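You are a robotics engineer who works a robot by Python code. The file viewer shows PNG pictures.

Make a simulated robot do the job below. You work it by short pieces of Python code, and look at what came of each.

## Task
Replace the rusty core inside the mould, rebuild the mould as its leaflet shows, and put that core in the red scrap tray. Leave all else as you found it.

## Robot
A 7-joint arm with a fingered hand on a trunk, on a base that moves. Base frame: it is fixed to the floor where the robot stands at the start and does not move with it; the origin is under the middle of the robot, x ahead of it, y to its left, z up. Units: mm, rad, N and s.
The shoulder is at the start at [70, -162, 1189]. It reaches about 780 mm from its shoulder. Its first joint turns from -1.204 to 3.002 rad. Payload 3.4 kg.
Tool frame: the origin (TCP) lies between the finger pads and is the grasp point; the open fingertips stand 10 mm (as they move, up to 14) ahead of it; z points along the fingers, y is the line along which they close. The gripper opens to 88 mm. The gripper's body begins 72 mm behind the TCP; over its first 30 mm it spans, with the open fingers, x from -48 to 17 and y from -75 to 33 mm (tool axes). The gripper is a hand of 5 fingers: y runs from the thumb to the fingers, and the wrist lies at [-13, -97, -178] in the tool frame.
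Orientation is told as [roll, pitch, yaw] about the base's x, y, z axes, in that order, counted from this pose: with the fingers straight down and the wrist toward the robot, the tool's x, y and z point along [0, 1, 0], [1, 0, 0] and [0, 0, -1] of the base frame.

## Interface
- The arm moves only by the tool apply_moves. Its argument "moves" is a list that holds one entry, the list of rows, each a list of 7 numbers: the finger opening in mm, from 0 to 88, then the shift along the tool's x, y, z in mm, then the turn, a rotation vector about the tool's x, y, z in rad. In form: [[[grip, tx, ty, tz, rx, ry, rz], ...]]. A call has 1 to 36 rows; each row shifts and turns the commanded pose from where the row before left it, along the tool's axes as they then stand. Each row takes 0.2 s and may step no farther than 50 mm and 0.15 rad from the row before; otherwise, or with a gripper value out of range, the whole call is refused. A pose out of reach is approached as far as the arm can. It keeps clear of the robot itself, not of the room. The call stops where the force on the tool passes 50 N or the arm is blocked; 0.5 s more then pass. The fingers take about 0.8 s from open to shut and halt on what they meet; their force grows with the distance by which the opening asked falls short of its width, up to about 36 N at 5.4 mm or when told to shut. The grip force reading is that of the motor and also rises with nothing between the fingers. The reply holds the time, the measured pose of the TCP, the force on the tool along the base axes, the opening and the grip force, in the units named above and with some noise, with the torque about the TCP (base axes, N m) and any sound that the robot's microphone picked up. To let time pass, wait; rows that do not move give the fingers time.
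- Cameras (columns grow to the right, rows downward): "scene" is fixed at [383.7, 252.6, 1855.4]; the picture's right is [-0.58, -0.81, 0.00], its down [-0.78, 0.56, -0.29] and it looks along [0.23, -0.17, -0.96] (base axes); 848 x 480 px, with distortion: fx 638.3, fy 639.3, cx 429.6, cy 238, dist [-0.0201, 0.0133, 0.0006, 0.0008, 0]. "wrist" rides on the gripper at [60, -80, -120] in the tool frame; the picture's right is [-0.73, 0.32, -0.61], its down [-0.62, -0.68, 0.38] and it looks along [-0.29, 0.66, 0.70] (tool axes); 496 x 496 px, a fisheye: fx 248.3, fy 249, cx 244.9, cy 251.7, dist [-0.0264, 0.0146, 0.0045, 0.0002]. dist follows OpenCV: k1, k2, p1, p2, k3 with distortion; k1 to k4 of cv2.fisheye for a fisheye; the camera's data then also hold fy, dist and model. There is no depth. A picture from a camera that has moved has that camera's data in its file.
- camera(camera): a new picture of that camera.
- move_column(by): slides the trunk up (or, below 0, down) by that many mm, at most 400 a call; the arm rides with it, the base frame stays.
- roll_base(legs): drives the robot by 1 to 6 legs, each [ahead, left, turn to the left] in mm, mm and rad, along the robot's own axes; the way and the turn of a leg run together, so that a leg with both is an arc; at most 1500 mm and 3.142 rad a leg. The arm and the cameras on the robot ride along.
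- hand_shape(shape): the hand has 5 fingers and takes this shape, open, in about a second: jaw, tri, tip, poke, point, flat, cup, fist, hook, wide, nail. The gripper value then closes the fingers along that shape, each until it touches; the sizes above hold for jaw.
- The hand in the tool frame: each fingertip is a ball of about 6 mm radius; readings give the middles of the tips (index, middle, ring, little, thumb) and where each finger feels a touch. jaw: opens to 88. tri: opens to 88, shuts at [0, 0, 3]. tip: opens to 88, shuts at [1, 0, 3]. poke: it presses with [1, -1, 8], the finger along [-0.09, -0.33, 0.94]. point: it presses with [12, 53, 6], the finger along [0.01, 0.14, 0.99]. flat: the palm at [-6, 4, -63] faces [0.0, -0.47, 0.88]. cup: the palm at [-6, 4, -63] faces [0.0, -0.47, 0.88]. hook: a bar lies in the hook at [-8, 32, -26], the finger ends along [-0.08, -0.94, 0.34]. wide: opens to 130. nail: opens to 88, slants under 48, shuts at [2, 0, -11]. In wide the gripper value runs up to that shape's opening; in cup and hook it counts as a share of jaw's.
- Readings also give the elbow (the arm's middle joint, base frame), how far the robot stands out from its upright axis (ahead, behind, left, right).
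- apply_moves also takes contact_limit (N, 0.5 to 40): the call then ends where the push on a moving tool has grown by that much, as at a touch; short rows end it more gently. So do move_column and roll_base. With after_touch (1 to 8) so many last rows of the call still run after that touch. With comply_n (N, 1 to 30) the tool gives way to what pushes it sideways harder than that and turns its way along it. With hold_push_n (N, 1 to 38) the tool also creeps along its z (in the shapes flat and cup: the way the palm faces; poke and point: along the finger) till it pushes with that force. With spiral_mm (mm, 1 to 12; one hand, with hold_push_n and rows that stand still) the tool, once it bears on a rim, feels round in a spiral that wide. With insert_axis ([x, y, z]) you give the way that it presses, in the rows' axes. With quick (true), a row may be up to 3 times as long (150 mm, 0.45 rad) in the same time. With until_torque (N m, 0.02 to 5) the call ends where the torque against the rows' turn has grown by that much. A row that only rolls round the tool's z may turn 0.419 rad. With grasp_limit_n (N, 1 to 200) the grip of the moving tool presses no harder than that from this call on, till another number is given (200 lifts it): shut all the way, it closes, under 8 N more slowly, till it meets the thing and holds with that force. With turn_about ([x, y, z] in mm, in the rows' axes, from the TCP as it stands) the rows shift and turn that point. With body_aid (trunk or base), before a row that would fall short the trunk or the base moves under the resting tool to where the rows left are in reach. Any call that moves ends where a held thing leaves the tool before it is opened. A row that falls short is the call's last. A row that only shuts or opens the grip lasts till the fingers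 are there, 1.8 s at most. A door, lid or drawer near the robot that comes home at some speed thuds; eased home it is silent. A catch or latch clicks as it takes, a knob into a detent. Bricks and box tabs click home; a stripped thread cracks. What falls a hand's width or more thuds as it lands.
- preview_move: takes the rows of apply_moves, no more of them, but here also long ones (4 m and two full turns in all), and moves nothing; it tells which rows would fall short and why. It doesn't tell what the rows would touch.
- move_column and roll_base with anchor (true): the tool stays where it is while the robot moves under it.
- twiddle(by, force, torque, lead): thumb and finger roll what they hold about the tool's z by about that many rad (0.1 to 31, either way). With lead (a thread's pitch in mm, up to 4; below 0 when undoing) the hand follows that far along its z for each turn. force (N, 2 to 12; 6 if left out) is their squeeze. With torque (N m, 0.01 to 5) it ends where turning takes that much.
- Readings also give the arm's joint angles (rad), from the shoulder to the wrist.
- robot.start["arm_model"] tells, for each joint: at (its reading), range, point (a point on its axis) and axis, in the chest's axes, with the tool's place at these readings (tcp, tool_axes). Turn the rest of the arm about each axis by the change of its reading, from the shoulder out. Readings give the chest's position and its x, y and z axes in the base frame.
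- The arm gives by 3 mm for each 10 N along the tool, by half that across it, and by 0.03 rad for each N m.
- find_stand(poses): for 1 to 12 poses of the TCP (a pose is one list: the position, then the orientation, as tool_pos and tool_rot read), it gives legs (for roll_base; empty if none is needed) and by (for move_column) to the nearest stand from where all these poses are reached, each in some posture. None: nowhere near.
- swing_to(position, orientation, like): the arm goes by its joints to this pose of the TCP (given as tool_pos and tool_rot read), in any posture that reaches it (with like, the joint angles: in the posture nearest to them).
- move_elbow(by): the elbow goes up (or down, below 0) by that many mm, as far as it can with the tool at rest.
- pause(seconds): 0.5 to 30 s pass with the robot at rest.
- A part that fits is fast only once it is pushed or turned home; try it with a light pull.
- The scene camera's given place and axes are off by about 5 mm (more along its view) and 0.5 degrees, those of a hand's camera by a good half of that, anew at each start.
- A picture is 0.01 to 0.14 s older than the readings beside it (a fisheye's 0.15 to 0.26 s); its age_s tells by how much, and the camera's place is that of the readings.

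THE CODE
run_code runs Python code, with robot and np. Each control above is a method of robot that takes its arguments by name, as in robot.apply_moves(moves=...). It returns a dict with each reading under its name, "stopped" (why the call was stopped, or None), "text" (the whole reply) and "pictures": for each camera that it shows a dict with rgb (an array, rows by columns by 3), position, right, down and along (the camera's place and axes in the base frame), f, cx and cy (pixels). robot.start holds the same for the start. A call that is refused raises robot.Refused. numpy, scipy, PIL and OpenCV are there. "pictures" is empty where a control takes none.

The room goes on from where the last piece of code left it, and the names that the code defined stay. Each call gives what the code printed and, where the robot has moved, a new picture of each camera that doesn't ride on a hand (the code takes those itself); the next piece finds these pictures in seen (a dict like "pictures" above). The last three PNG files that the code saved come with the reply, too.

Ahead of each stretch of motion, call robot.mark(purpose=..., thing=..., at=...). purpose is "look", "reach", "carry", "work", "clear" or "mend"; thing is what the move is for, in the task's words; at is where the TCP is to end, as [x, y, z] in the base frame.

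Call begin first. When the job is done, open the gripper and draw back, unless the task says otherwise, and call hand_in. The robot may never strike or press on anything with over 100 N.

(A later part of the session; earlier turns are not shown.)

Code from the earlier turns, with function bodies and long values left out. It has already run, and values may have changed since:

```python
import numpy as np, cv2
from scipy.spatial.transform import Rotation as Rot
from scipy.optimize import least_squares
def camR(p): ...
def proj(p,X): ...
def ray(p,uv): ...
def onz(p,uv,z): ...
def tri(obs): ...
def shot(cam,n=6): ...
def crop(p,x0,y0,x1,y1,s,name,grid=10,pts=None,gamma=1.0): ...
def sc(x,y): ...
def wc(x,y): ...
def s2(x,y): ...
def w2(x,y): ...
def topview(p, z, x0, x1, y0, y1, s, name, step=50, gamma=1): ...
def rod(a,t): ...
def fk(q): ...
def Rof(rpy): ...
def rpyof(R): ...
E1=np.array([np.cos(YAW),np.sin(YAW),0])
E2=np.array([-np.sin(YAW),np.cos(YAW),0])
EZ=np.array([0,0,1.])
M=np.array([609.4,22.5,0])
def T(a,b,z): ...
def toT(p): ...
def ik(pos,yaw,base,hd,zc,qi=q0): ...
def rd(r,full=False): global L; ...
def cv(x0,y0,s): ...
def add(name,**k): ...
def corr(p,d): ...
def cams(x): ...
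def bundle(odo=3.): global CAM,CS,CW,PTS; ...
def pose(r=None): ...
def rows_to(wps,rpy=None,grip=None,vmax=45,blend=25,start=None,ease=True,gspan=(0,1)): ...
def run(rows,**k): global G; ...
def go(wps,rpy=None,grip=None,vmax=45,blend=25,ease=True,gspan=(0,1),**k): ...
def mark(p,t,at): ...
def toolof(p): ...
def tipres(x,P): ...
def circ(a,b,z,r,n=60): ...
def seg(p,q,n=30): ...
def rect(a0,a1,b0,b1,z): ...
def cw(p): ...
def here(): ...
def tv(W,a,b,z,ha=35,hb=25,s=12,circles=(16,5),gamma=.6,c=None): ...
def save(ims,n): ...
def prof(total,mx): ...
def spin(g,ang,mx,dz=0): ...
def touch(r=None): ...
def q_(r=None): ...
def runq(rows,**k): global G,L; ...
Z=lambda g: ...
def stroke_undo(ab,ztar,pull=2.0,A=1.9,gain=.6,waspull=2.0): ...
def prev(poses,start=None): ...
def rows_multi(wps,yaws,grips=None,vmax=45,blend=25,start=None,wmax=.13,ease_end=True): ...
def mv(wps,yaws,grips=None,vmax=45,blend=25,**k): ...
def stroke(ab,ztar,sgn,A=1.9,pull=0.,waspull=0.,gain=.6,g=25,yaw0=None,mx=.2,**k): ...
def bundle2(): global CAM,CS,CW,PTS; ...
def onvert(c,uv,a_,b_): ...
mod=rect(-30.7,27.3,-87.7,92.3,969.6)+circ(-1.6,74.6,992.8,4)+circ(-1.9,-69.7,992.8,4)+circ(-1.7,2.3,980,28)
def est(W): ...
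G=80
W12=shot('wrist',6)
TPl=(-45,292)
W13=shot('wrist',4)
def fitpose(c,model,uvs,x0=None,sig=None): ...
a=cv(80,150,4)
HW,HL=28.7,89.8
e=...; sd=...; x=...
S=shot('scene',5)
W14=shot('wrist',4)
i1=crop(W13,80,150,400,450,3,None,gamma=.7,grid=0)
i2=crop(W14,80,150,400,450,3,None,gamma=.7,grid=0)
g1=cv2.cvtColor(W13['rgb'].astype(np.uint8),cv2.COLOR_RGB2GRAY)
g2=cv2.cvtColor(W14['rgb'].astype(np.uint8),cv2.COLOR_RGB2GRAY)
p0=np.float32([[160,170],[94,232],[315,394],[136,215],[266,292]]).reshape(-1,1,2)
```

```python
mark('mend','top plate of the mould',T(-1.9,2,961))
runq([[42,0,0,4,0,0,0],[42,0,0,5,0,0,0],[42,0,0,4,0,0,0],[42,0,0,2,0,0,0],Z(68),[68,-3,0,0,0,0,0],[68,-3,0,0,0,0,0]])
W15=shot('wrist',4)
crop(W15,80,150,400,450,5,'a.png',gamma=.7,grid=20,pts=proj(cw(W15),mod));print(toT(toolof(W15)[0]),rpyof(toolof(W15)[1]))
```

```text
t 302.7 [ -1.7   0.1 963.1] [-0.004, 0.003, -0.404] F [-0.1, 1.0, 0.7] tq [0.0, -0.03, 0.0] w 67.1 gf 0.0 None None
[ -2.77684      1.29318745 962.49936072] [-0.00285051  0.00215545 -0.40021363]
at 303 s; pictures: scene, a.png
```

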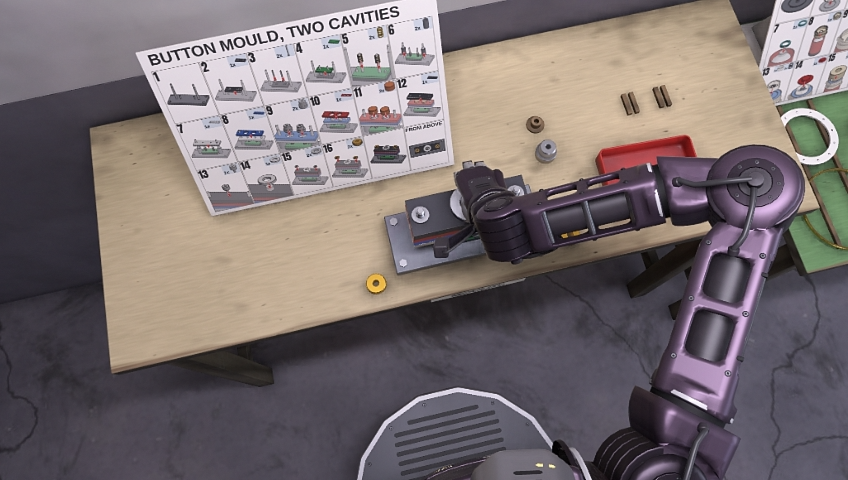

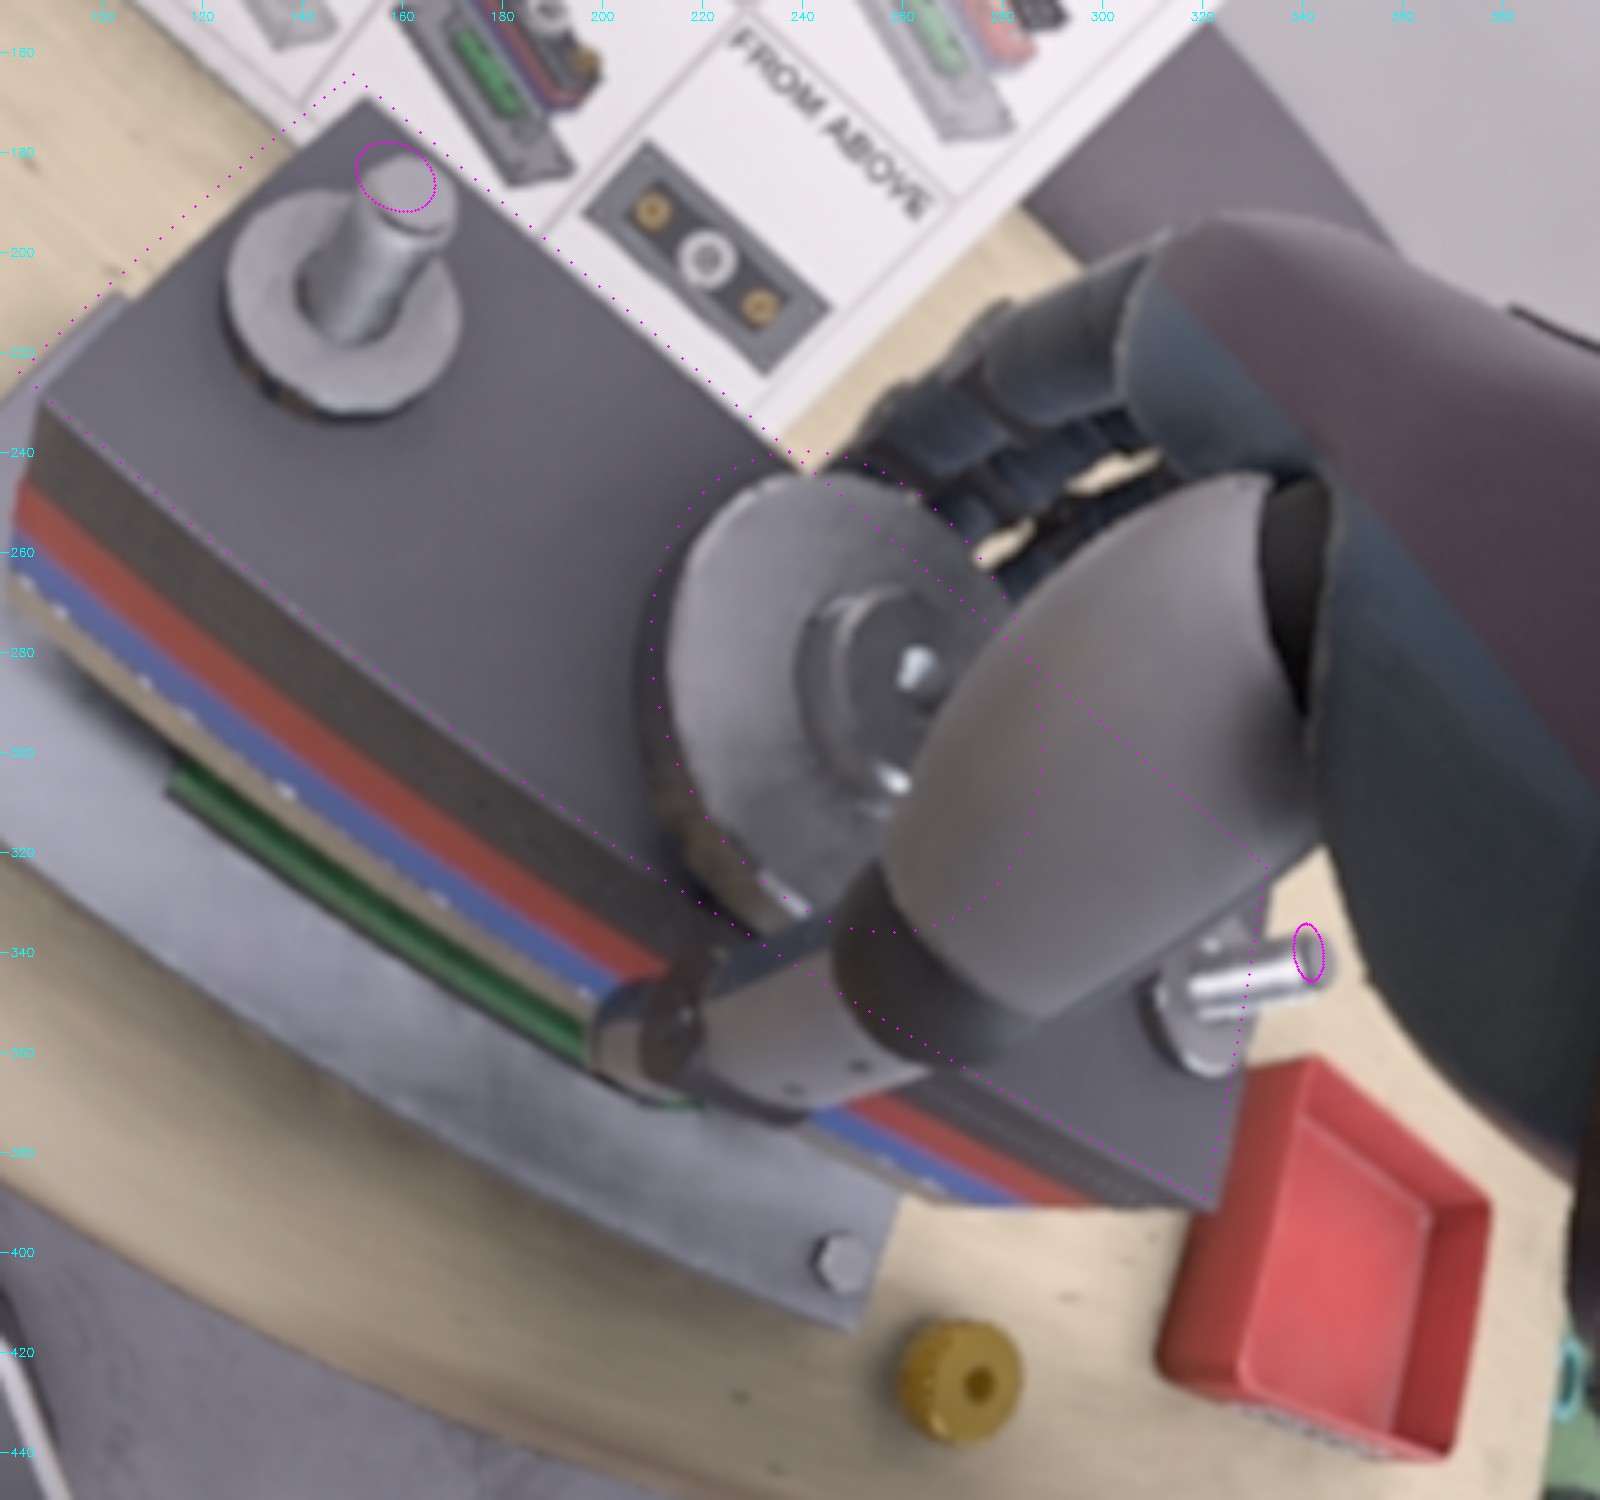

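```python
def intool(W,x):
    p,R=toolof(W);return (R.T@(T(*x[:3])-p)).round(2)
a=cv(80,150,5)
x,sd,e=fitpose(cw(W15),[(HW,HL,0),(-HW,HL,0),(-HW,-HL,0)],[a(367,97),a(44,398),a(1216,1212)],[-1.7,2.3,969.6,0,0,0],[20,20,20,.002,.002,.2]);print(x.round(3),e.tolist(),intool(W15,x))
a=cv(100,150,5)
x,sd,e=fitpose(cw(W12),[(HW,HL,0),(-HW,-HL,0)],[a(293,105),a(1137,1214)],[-1.7,2.3,969.6,0,0,0],[20,20,1,.002,.002,.002]);print(x.round(3),e.tolist(),intool(W12,x))
```

```text
[ -2.646  -1.055 969.609  -0.001   0.     -0.002] [[0.5, 0.0], [-0.4, 0.1], [-0.1, -0.2]] [-2.37  0.13 -7.1 ]
[ -2.666   2.066 970.139  -0.001   0.      0.001] [[0.1, -0.0], [-0.2, 0.1]] [-5.62  0.38 -8.66]
at 303 s; pictures: none, as the robot has not moved
```

```python
runq([[64,-2.8,0,1.0,0,0,0],Z(62),Z(0),Z(0)],grasp_limit_n=200);print(L['fingertips'])
W16=shot('wrist',4)
mark('carry','top plate of the mould',T(*TPl,854))
runq([[0,0,0,-2,0,0,0],[0,0,0,-4,0,0,0],[0,0,0,-5,0,0,0],[0,0,0,-4,0,0,0]]);print(L['fingertips'])
W17=shot('wrist',4)
save([crop(W16,70,150,390,450,3,None,gamma=.7,grid=20),crop(W17,70,150,390,450,3,None,gamma=.7,grid=20)],'a.png')
```

```text
t 304.3 [ -2.7  -2.3 961.6] [-0.005, 0.003, -0.398] F [-1.4, 0.26, -0.13] tq [0.01, 0.02, 0.11] w 41.5 gf 36.3 [[5.0, 30.9, 4.3], [-10.4, 30.5, 2.5], [-22.4, 30.7, -0.4], [-35.8, 30.4, -5.8], [0.1, -26.4, 3.1]] None
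[[5.0, 34.1, 4.0], [-10.4, 33.3, 3.1], [-23.2, 33.9, 0.2], [-36.0, 30.5, -9.6], [-0.1, -29.8, 2.9]]
t 305.5 [ -2.9  -1.2 974.3] [-0.006, 0.003, -0.395] F [-1.0, 2.7, -7.9] tq [-0.05, 0.05, 0.16] w 39.2 gf 35.8 [[5.7, 31.2, 4.1], [-10.1, 31.2, 2.4], [-22.3, 31.0, -0.1], [-35.5, 30.0, -7.0], [-0.2, -26.9, 2.6]] None
[[5.0, 34.1, 4.0], [-10.4, 33.3, 3.1], [-23.2, 33.9, 0.2], [-36.0, 30.5, -9.6], [-0.1, -29.8, 2.9]]
at 306 s; pictures: scene, a.png
```

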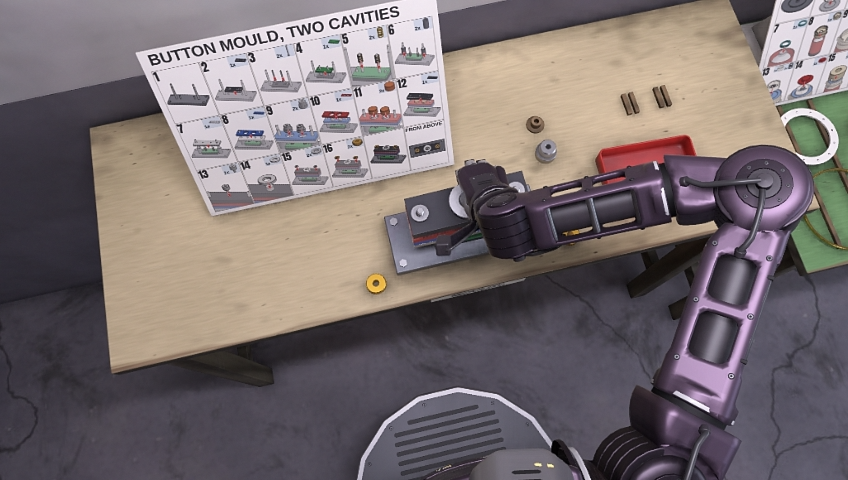

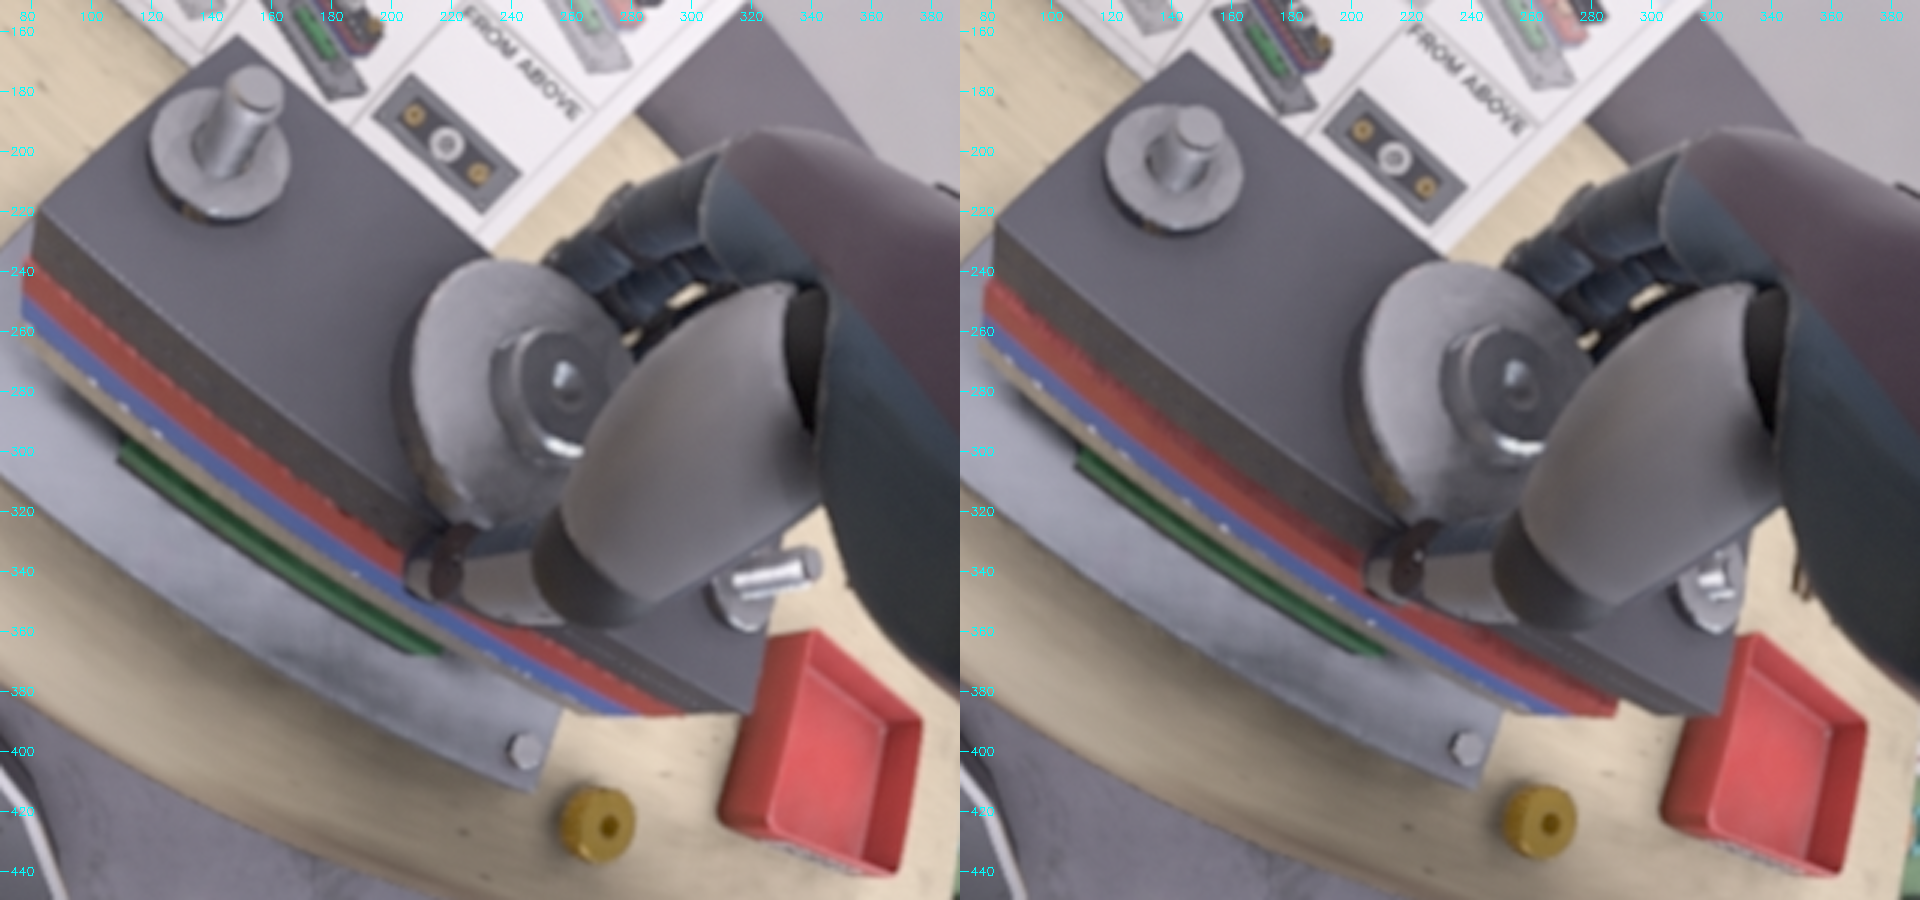

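```python
crop(W17,60,150,200,290,10,'a.png',gamma=.7);crop(W17,240,310,350,410,10,'b.png',gamma=.7)
a=cv(70,150,3)
x,sd,e=fitpose(cw(W17),[(HW,HL,0),(-HW,HL,0),(-HW,-HL,0),(-HW,-HL,-20)],[a(1189-960,49),a(998-960,222),a(1721-960,714),a(1660-960,714)],[-1.7,2.3,980,0,0,0]);print(x.round(3),sd.round(3),e.tolist(),intool(W17,x))
x,sd,e=fitpose(cw(W16),[(HW,HL,0),(-HW,HL,0),(-HW,-HL,0)],[a(238,35),a(40,203),a(752,712)],[-1.7,2.3,969.6,0,0,0],[20,20,20,.002,.002,.2]);print(x.round(3),e.tolist(),intool(W16,x))
```

```text
[ -2.408   3.521 979.703  -0.097  -0.06   -0.018] [0.323 0.783 0.364 0.019 0.022 0.008] [[0.4, 0.2], [-0.4, -0.0], [-0.2, -0.1], [0.2, -0.0]] [ 5.28  2.71 -6.44]
[ -1.718   1.938 969.732  -0.002   0.001   0.001] [[0.4, -0.6], [-0.2, 0.5], [-0.3, -0.1]] [ 3.52  2.27 -8.  ]
at 306 s; pictures: a.png, b.png
```

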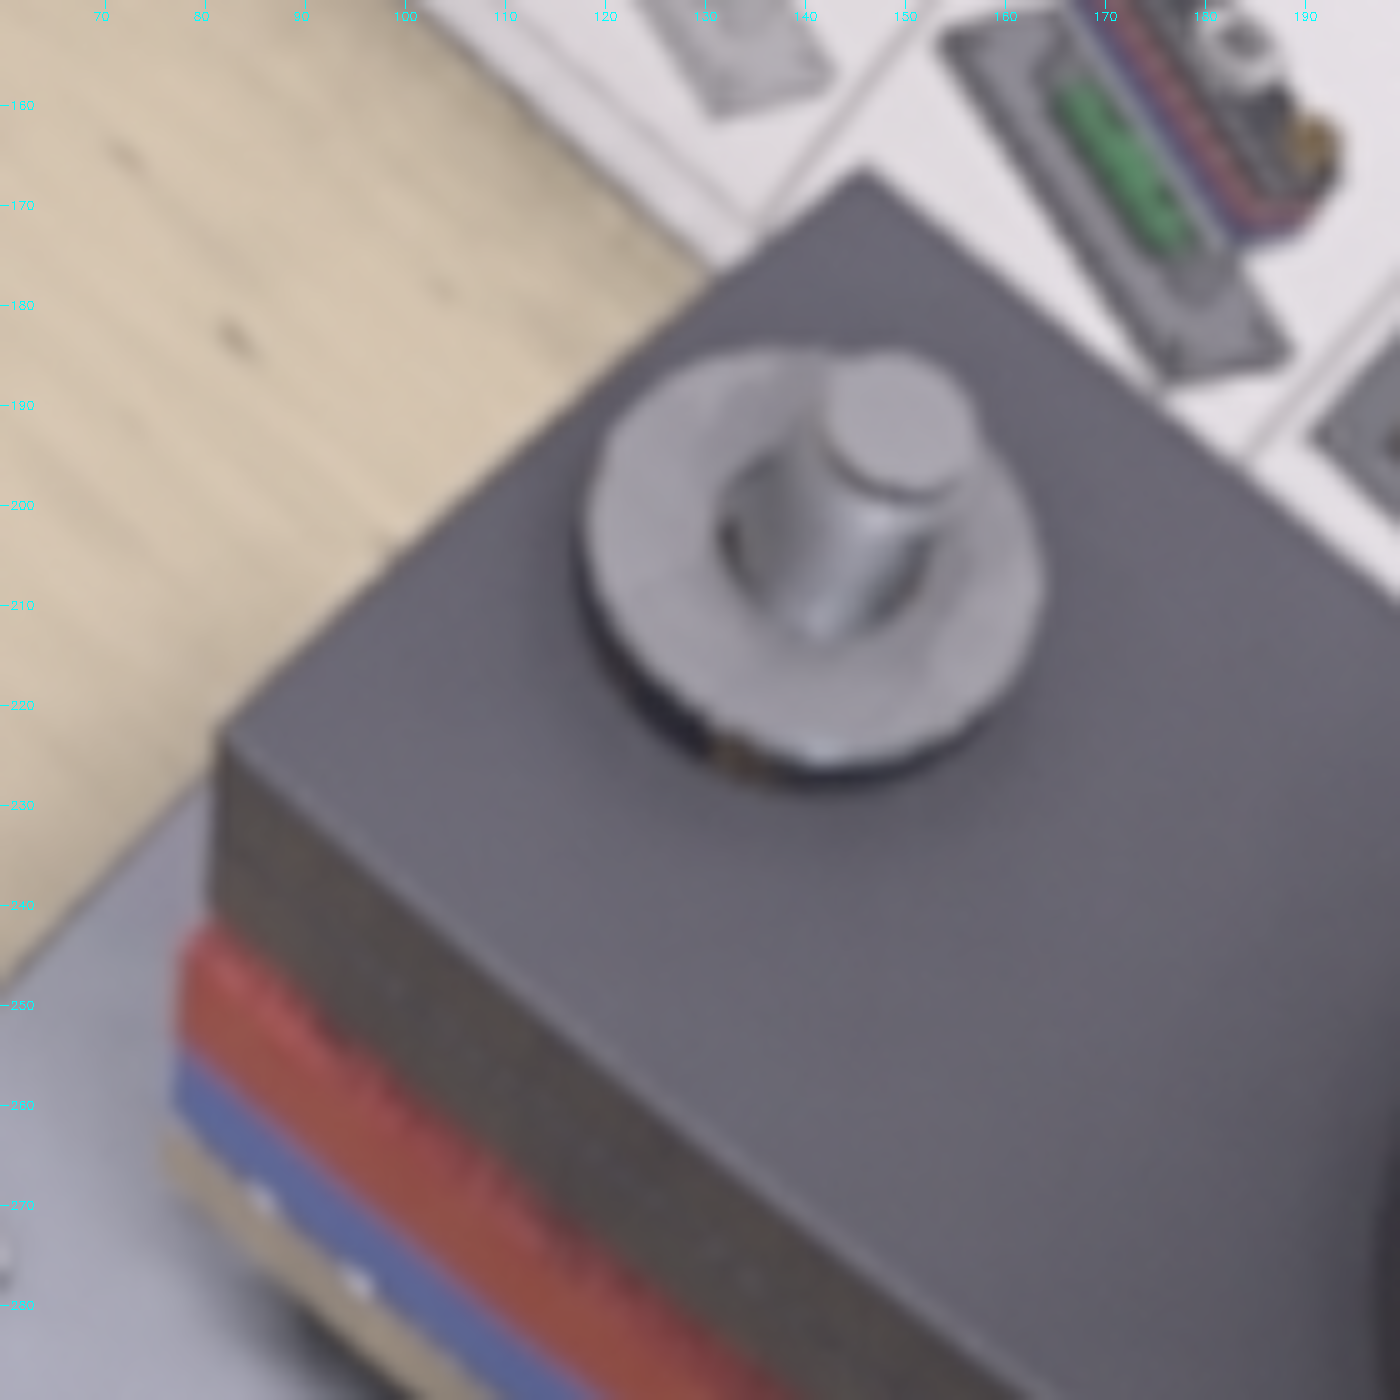

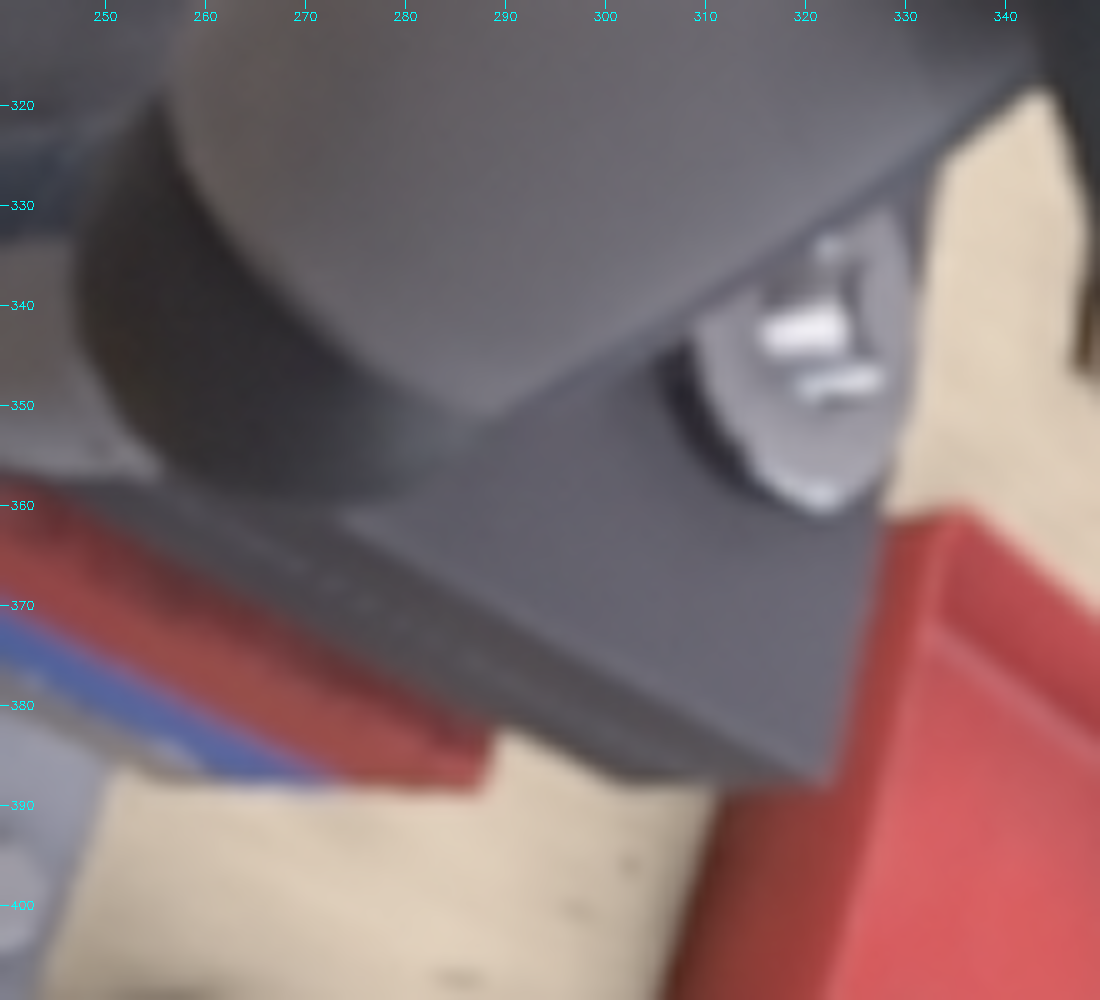

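```python
a=cv(60,150,10);b=cv(240,310,10)
x,sd,e=fitpose(cw(W17),[(HW,HL,0),(-HW,HL,0),(-HW,HL,-20),(-HW,-HL,0),(-HW,-HL,-20)],[a(865,159),a(220,731),a(206,920),b(833,788),b(622,786)],[-1.7,2.3,980,0,0,0]);print(x.round(3),sd.round(3),e.tolist(),intool(W17,x))
def boxpts(x,h,edges='top'):
    Ls=[((HW,HL,0),(-HW,HL,0)),((-HW,HL,0),(-HW,-HL,0)),((-HW,-HL,0),(HW,-HL,0)),((HW,-HL,0),(HW,HL,0)),((-HW,HL,-h),(-HW,-HL,-h)),((-HW,HL,0),(-HW,HL,-h)),((-HW,-HL,0),(-HW,-HL,-h))]
    P=np.array([np.array(p)*(1-t)+np.array(q)*t for p,q in Ls for t in np.linspace(0,1,int(np.linalg.norm(np.subtract(p,q))/2))])
    Q=Rot.from_rotvec(x[3:]).apply(P)+x[:3];return M+Q[:,:1]*E1+Q[:,1:2]*E2+Q[:,2:]*EZ
crop(W17,60,150,360,410,6,'a.png',gamma=.7,grid=20,pts=proj(cw(W17),list(boxpts(x,20))+list(boxpts(np.array([-1.7,2.3,950,0,0,-.003]),14))));
```

```text
[ -3.579   1.8   980.5    -0.045  -0.001   0.001] [0.192 0.341 0.287 0.008 0.01  0.004] [[0.4, 0.1], [-0.3, 0.4], [-0.1, -0.5], [-0.1, -0.7], [0.1, 0.6]] [ 3.55  1.54 -7.22]
at 306 s; pictures: a.png
```

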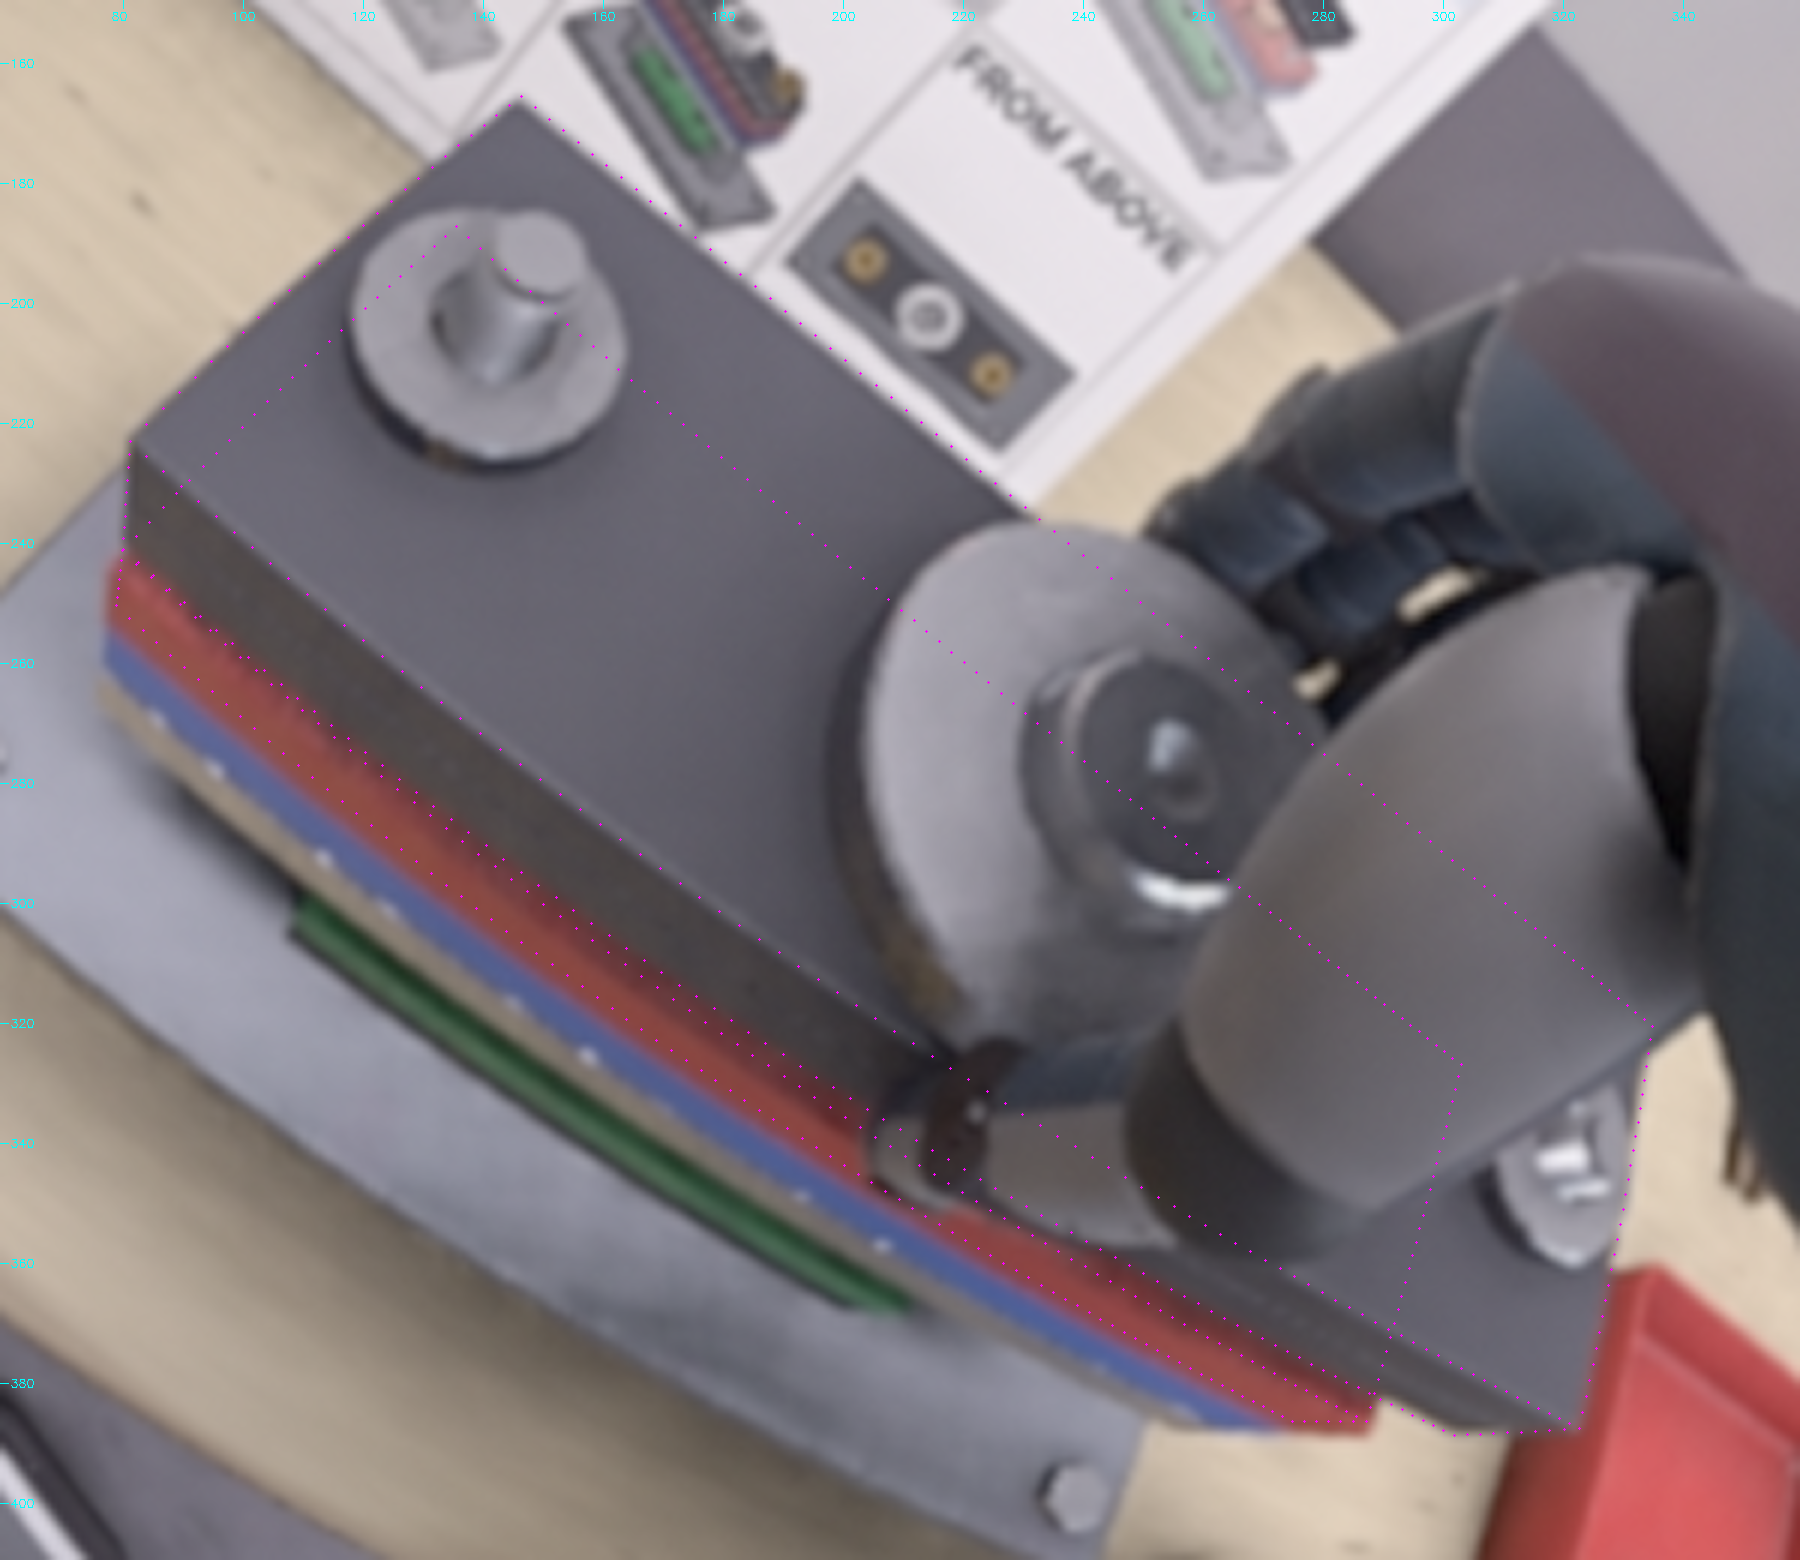

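```python
def step(dT=(0,0,0),rT=(0,0,0),n=1,g=None,R=None):
    """rows for a shift and turn given in table axes"""
    R=pose()[1] if R is None else R
    Bm=np.array([E1,E2,EZ]).T
    d=R.T@Bm@np.array(dT,float)/n;r=R.T@Bm@np.array(rT,float)/n
    return [[G if g is None else g,*d.tolist(),*r.tolist()] for i in range(n)]
def FT():
    F=np.array(L.get('mean force',L['contact_force']));Tq=np.array(L['torque']);print('   F(e1,e2,z)',np.round([F@E1,F@E2,F[2]],1),'T',np.round([Tq@E1,Tq@E2,Tq[2]],2))
def vert(dz,mx=5,g=None,R=None):
    return [r for w in prof(dz,mx) for r in step((0,0,dz*w),g=g,R=R)]
R1=Rot.from_rotvec(0.02*E1+0.015*EZ).as_matrix()@pose()[1]
runq(step((-0.7,0.6,3),(0.02,0,0.015))+vert(14,R=R1));FT()
W18=shot('wrist',4);crop(W18,60,140,360,410,5,'a.png',gamma=.7,grid=20);
```

```text
t 306.9 [ -2.1  -1.9 991.5] [0.018, 0.002, -0.384] F [0.5, 0.6, -6.2] tq [0.03, 0.01, 0.04] w 35.9 gf 36.0 [[4.2, 30.4, 3.6], [-9.1, 30.3, 3.8], [-23.1, 28.3, 0.3], [-38.2, 27.5, -5.6], [1.4, -28.4, 2.5]] None
   F(e1,e2,z) [ 0.2  0.7 -6.2] T [0.02 0.02 0.04]
at 307 s; pictures: scene, a.png
```

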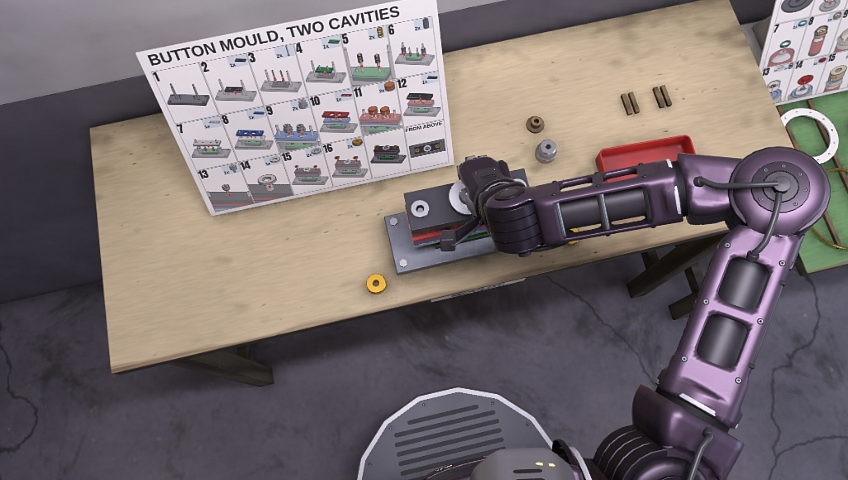

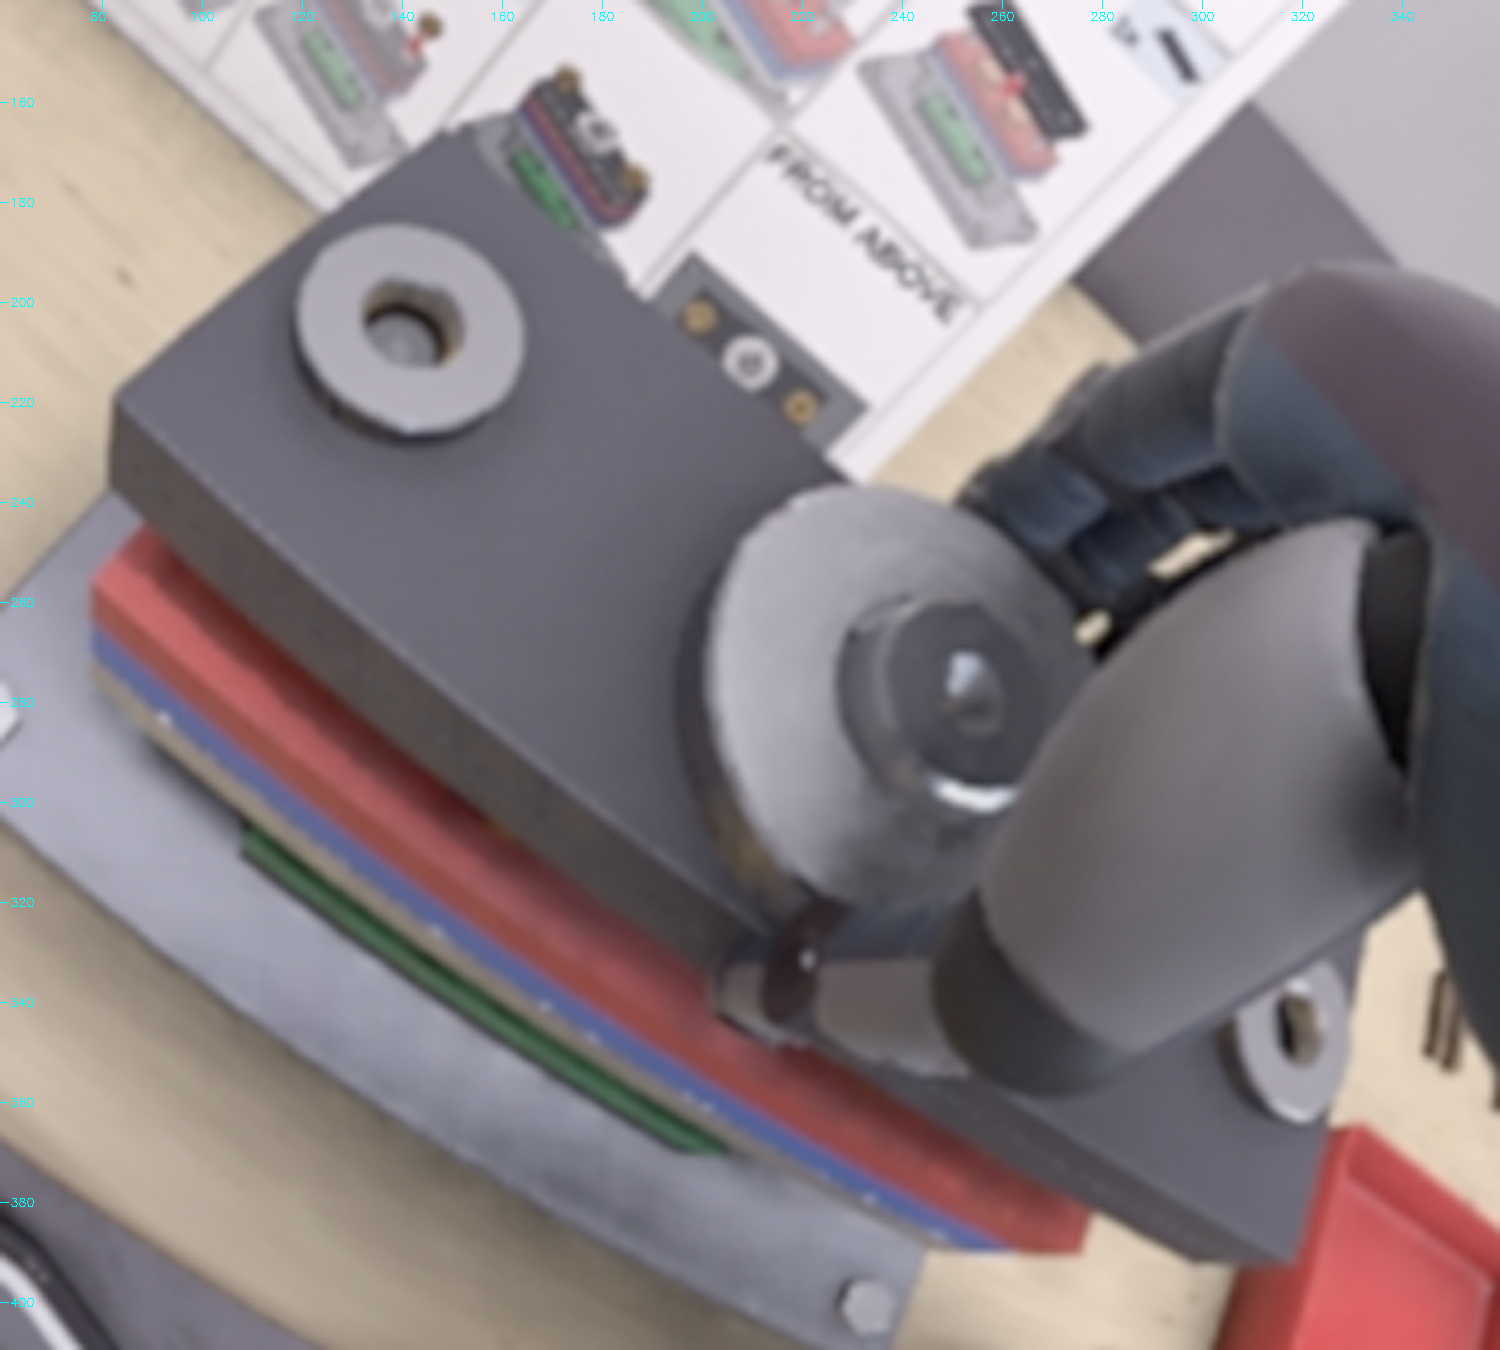

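```python
R1=Rot.from_rotvec(-0.012*E1).as_matrix()@pose()[1]
runq(step((0,0,3),(-0.012,0,0))+vert(42,mx=9,R=R1));FT()
W19=shot('wrist',4);crop(W19,60,140,360,430,5,'a.png',gamma=.7,grid=20);
```

```text
t 309.5 [  -3.6   -1.  1038.9] [0.005, -0.001, -0.384] F [-0.2, -0.1, -5.8] tq [-0.02, 0.0, 0.0] w 36.2 gf 36.2 [[3.5, 29.9, 4.2], [-8.7, 30.5, 4.0], [-23.0, 29.0, 0.3], [-38.1, 29.1, -4.9], [0.8, -27.9, 2.1]] None
   F(e1,e2,z) [-0.1 -0.2 -5.8] T [-0.02 -0.01  0.  ]
at 309 s; pictures: scene, a.png
```

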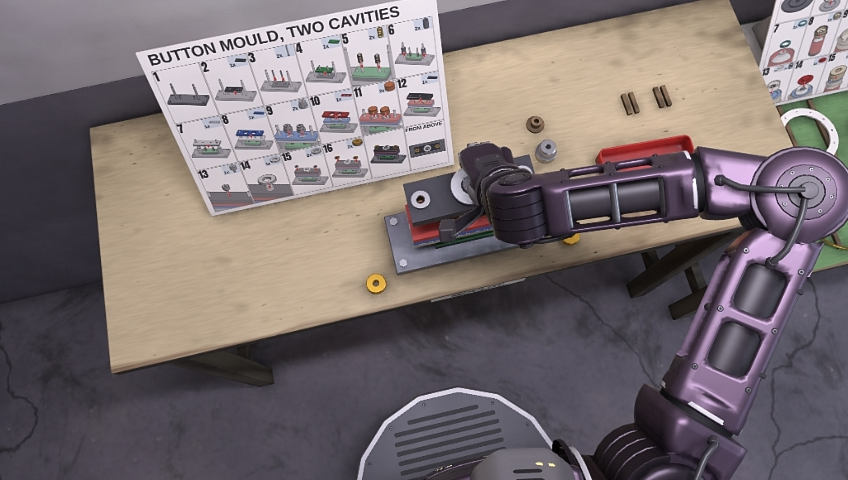

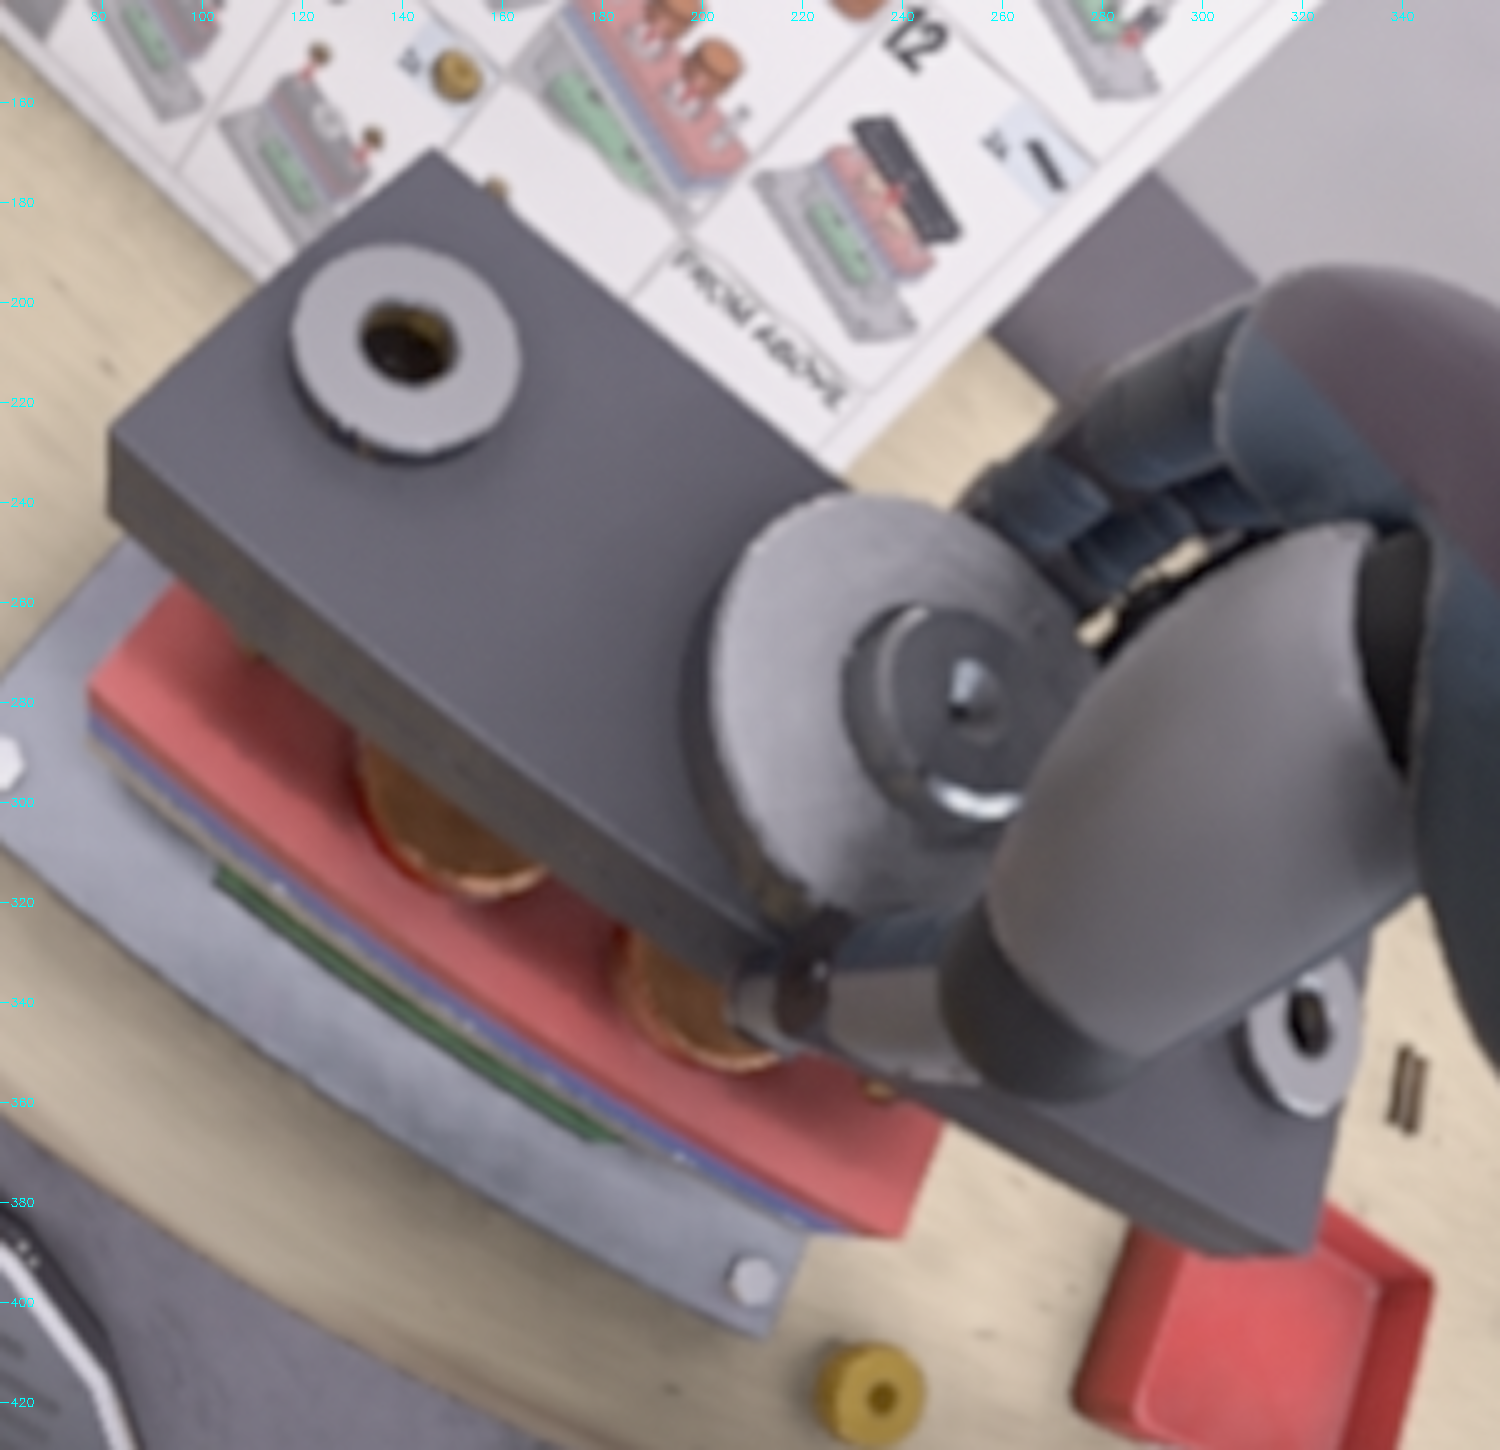

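```python
a=cv(60,140,5)
def platefit(W,uv,h=20,x0=None):
    mdl={'BL':(HW,HL,0),'FL':(-HW,HL,0),'FLb':(-HW,HL,-h),'FR':(-HW,-HL,0),'FRb':(-HW,-HL,-h),'BR':(HW,-HL,0)}
    p=toT(toolof(W)[0])
    x,sd,e=fitpose(cw(W),[mdl[k] for k in uv],list(uv.values()),x0 if x0 is not None else [p[0],p[1],p[2]+7,0,0,0],[20,20,20,.1,.01,.1]);print('plate',x.round(3),sd.round(3),e.tolist(),'in tool',intool(W,x));return x
x=platefit(W19,dict(BL=a(434,146),FL=a(108,432),FLb=a(106,513),FR=a(1312,1252),FRb=a(1212,1256)))
x=platefit(W18,dict(BL=a(447,127),FL=a(117,397),FLb=a(107,482),FR=a(1297,1262),FRb=a(1197,1260)))
```

```text
plate [  -4.046    2.158 1044.486   -0.048   -0.013    0.003] [0.192 0.315 0.285 0.007 0.007 0.003] [[-0.2, -0.1], [0.2, -0.7], [0.0, 0.8], [0.2, -0.0], [-0.4, 0.1]] in tool [ 3.32  0.87 -5.91]
plate [ -1.23    2.029 997.406  -0.019  -0.008  -0.021] [0.196 0.326 0.278 0.007 0.007 0.003] [[0.1, -0.1], [-0.3, -0.5], [0.4, 0.7], [0.3, -0.5], [-0.5, 0.5]] in tool [ 4.24  1.28 -6.24]
at 309 s; pictures: none, as the robot has not moved
```

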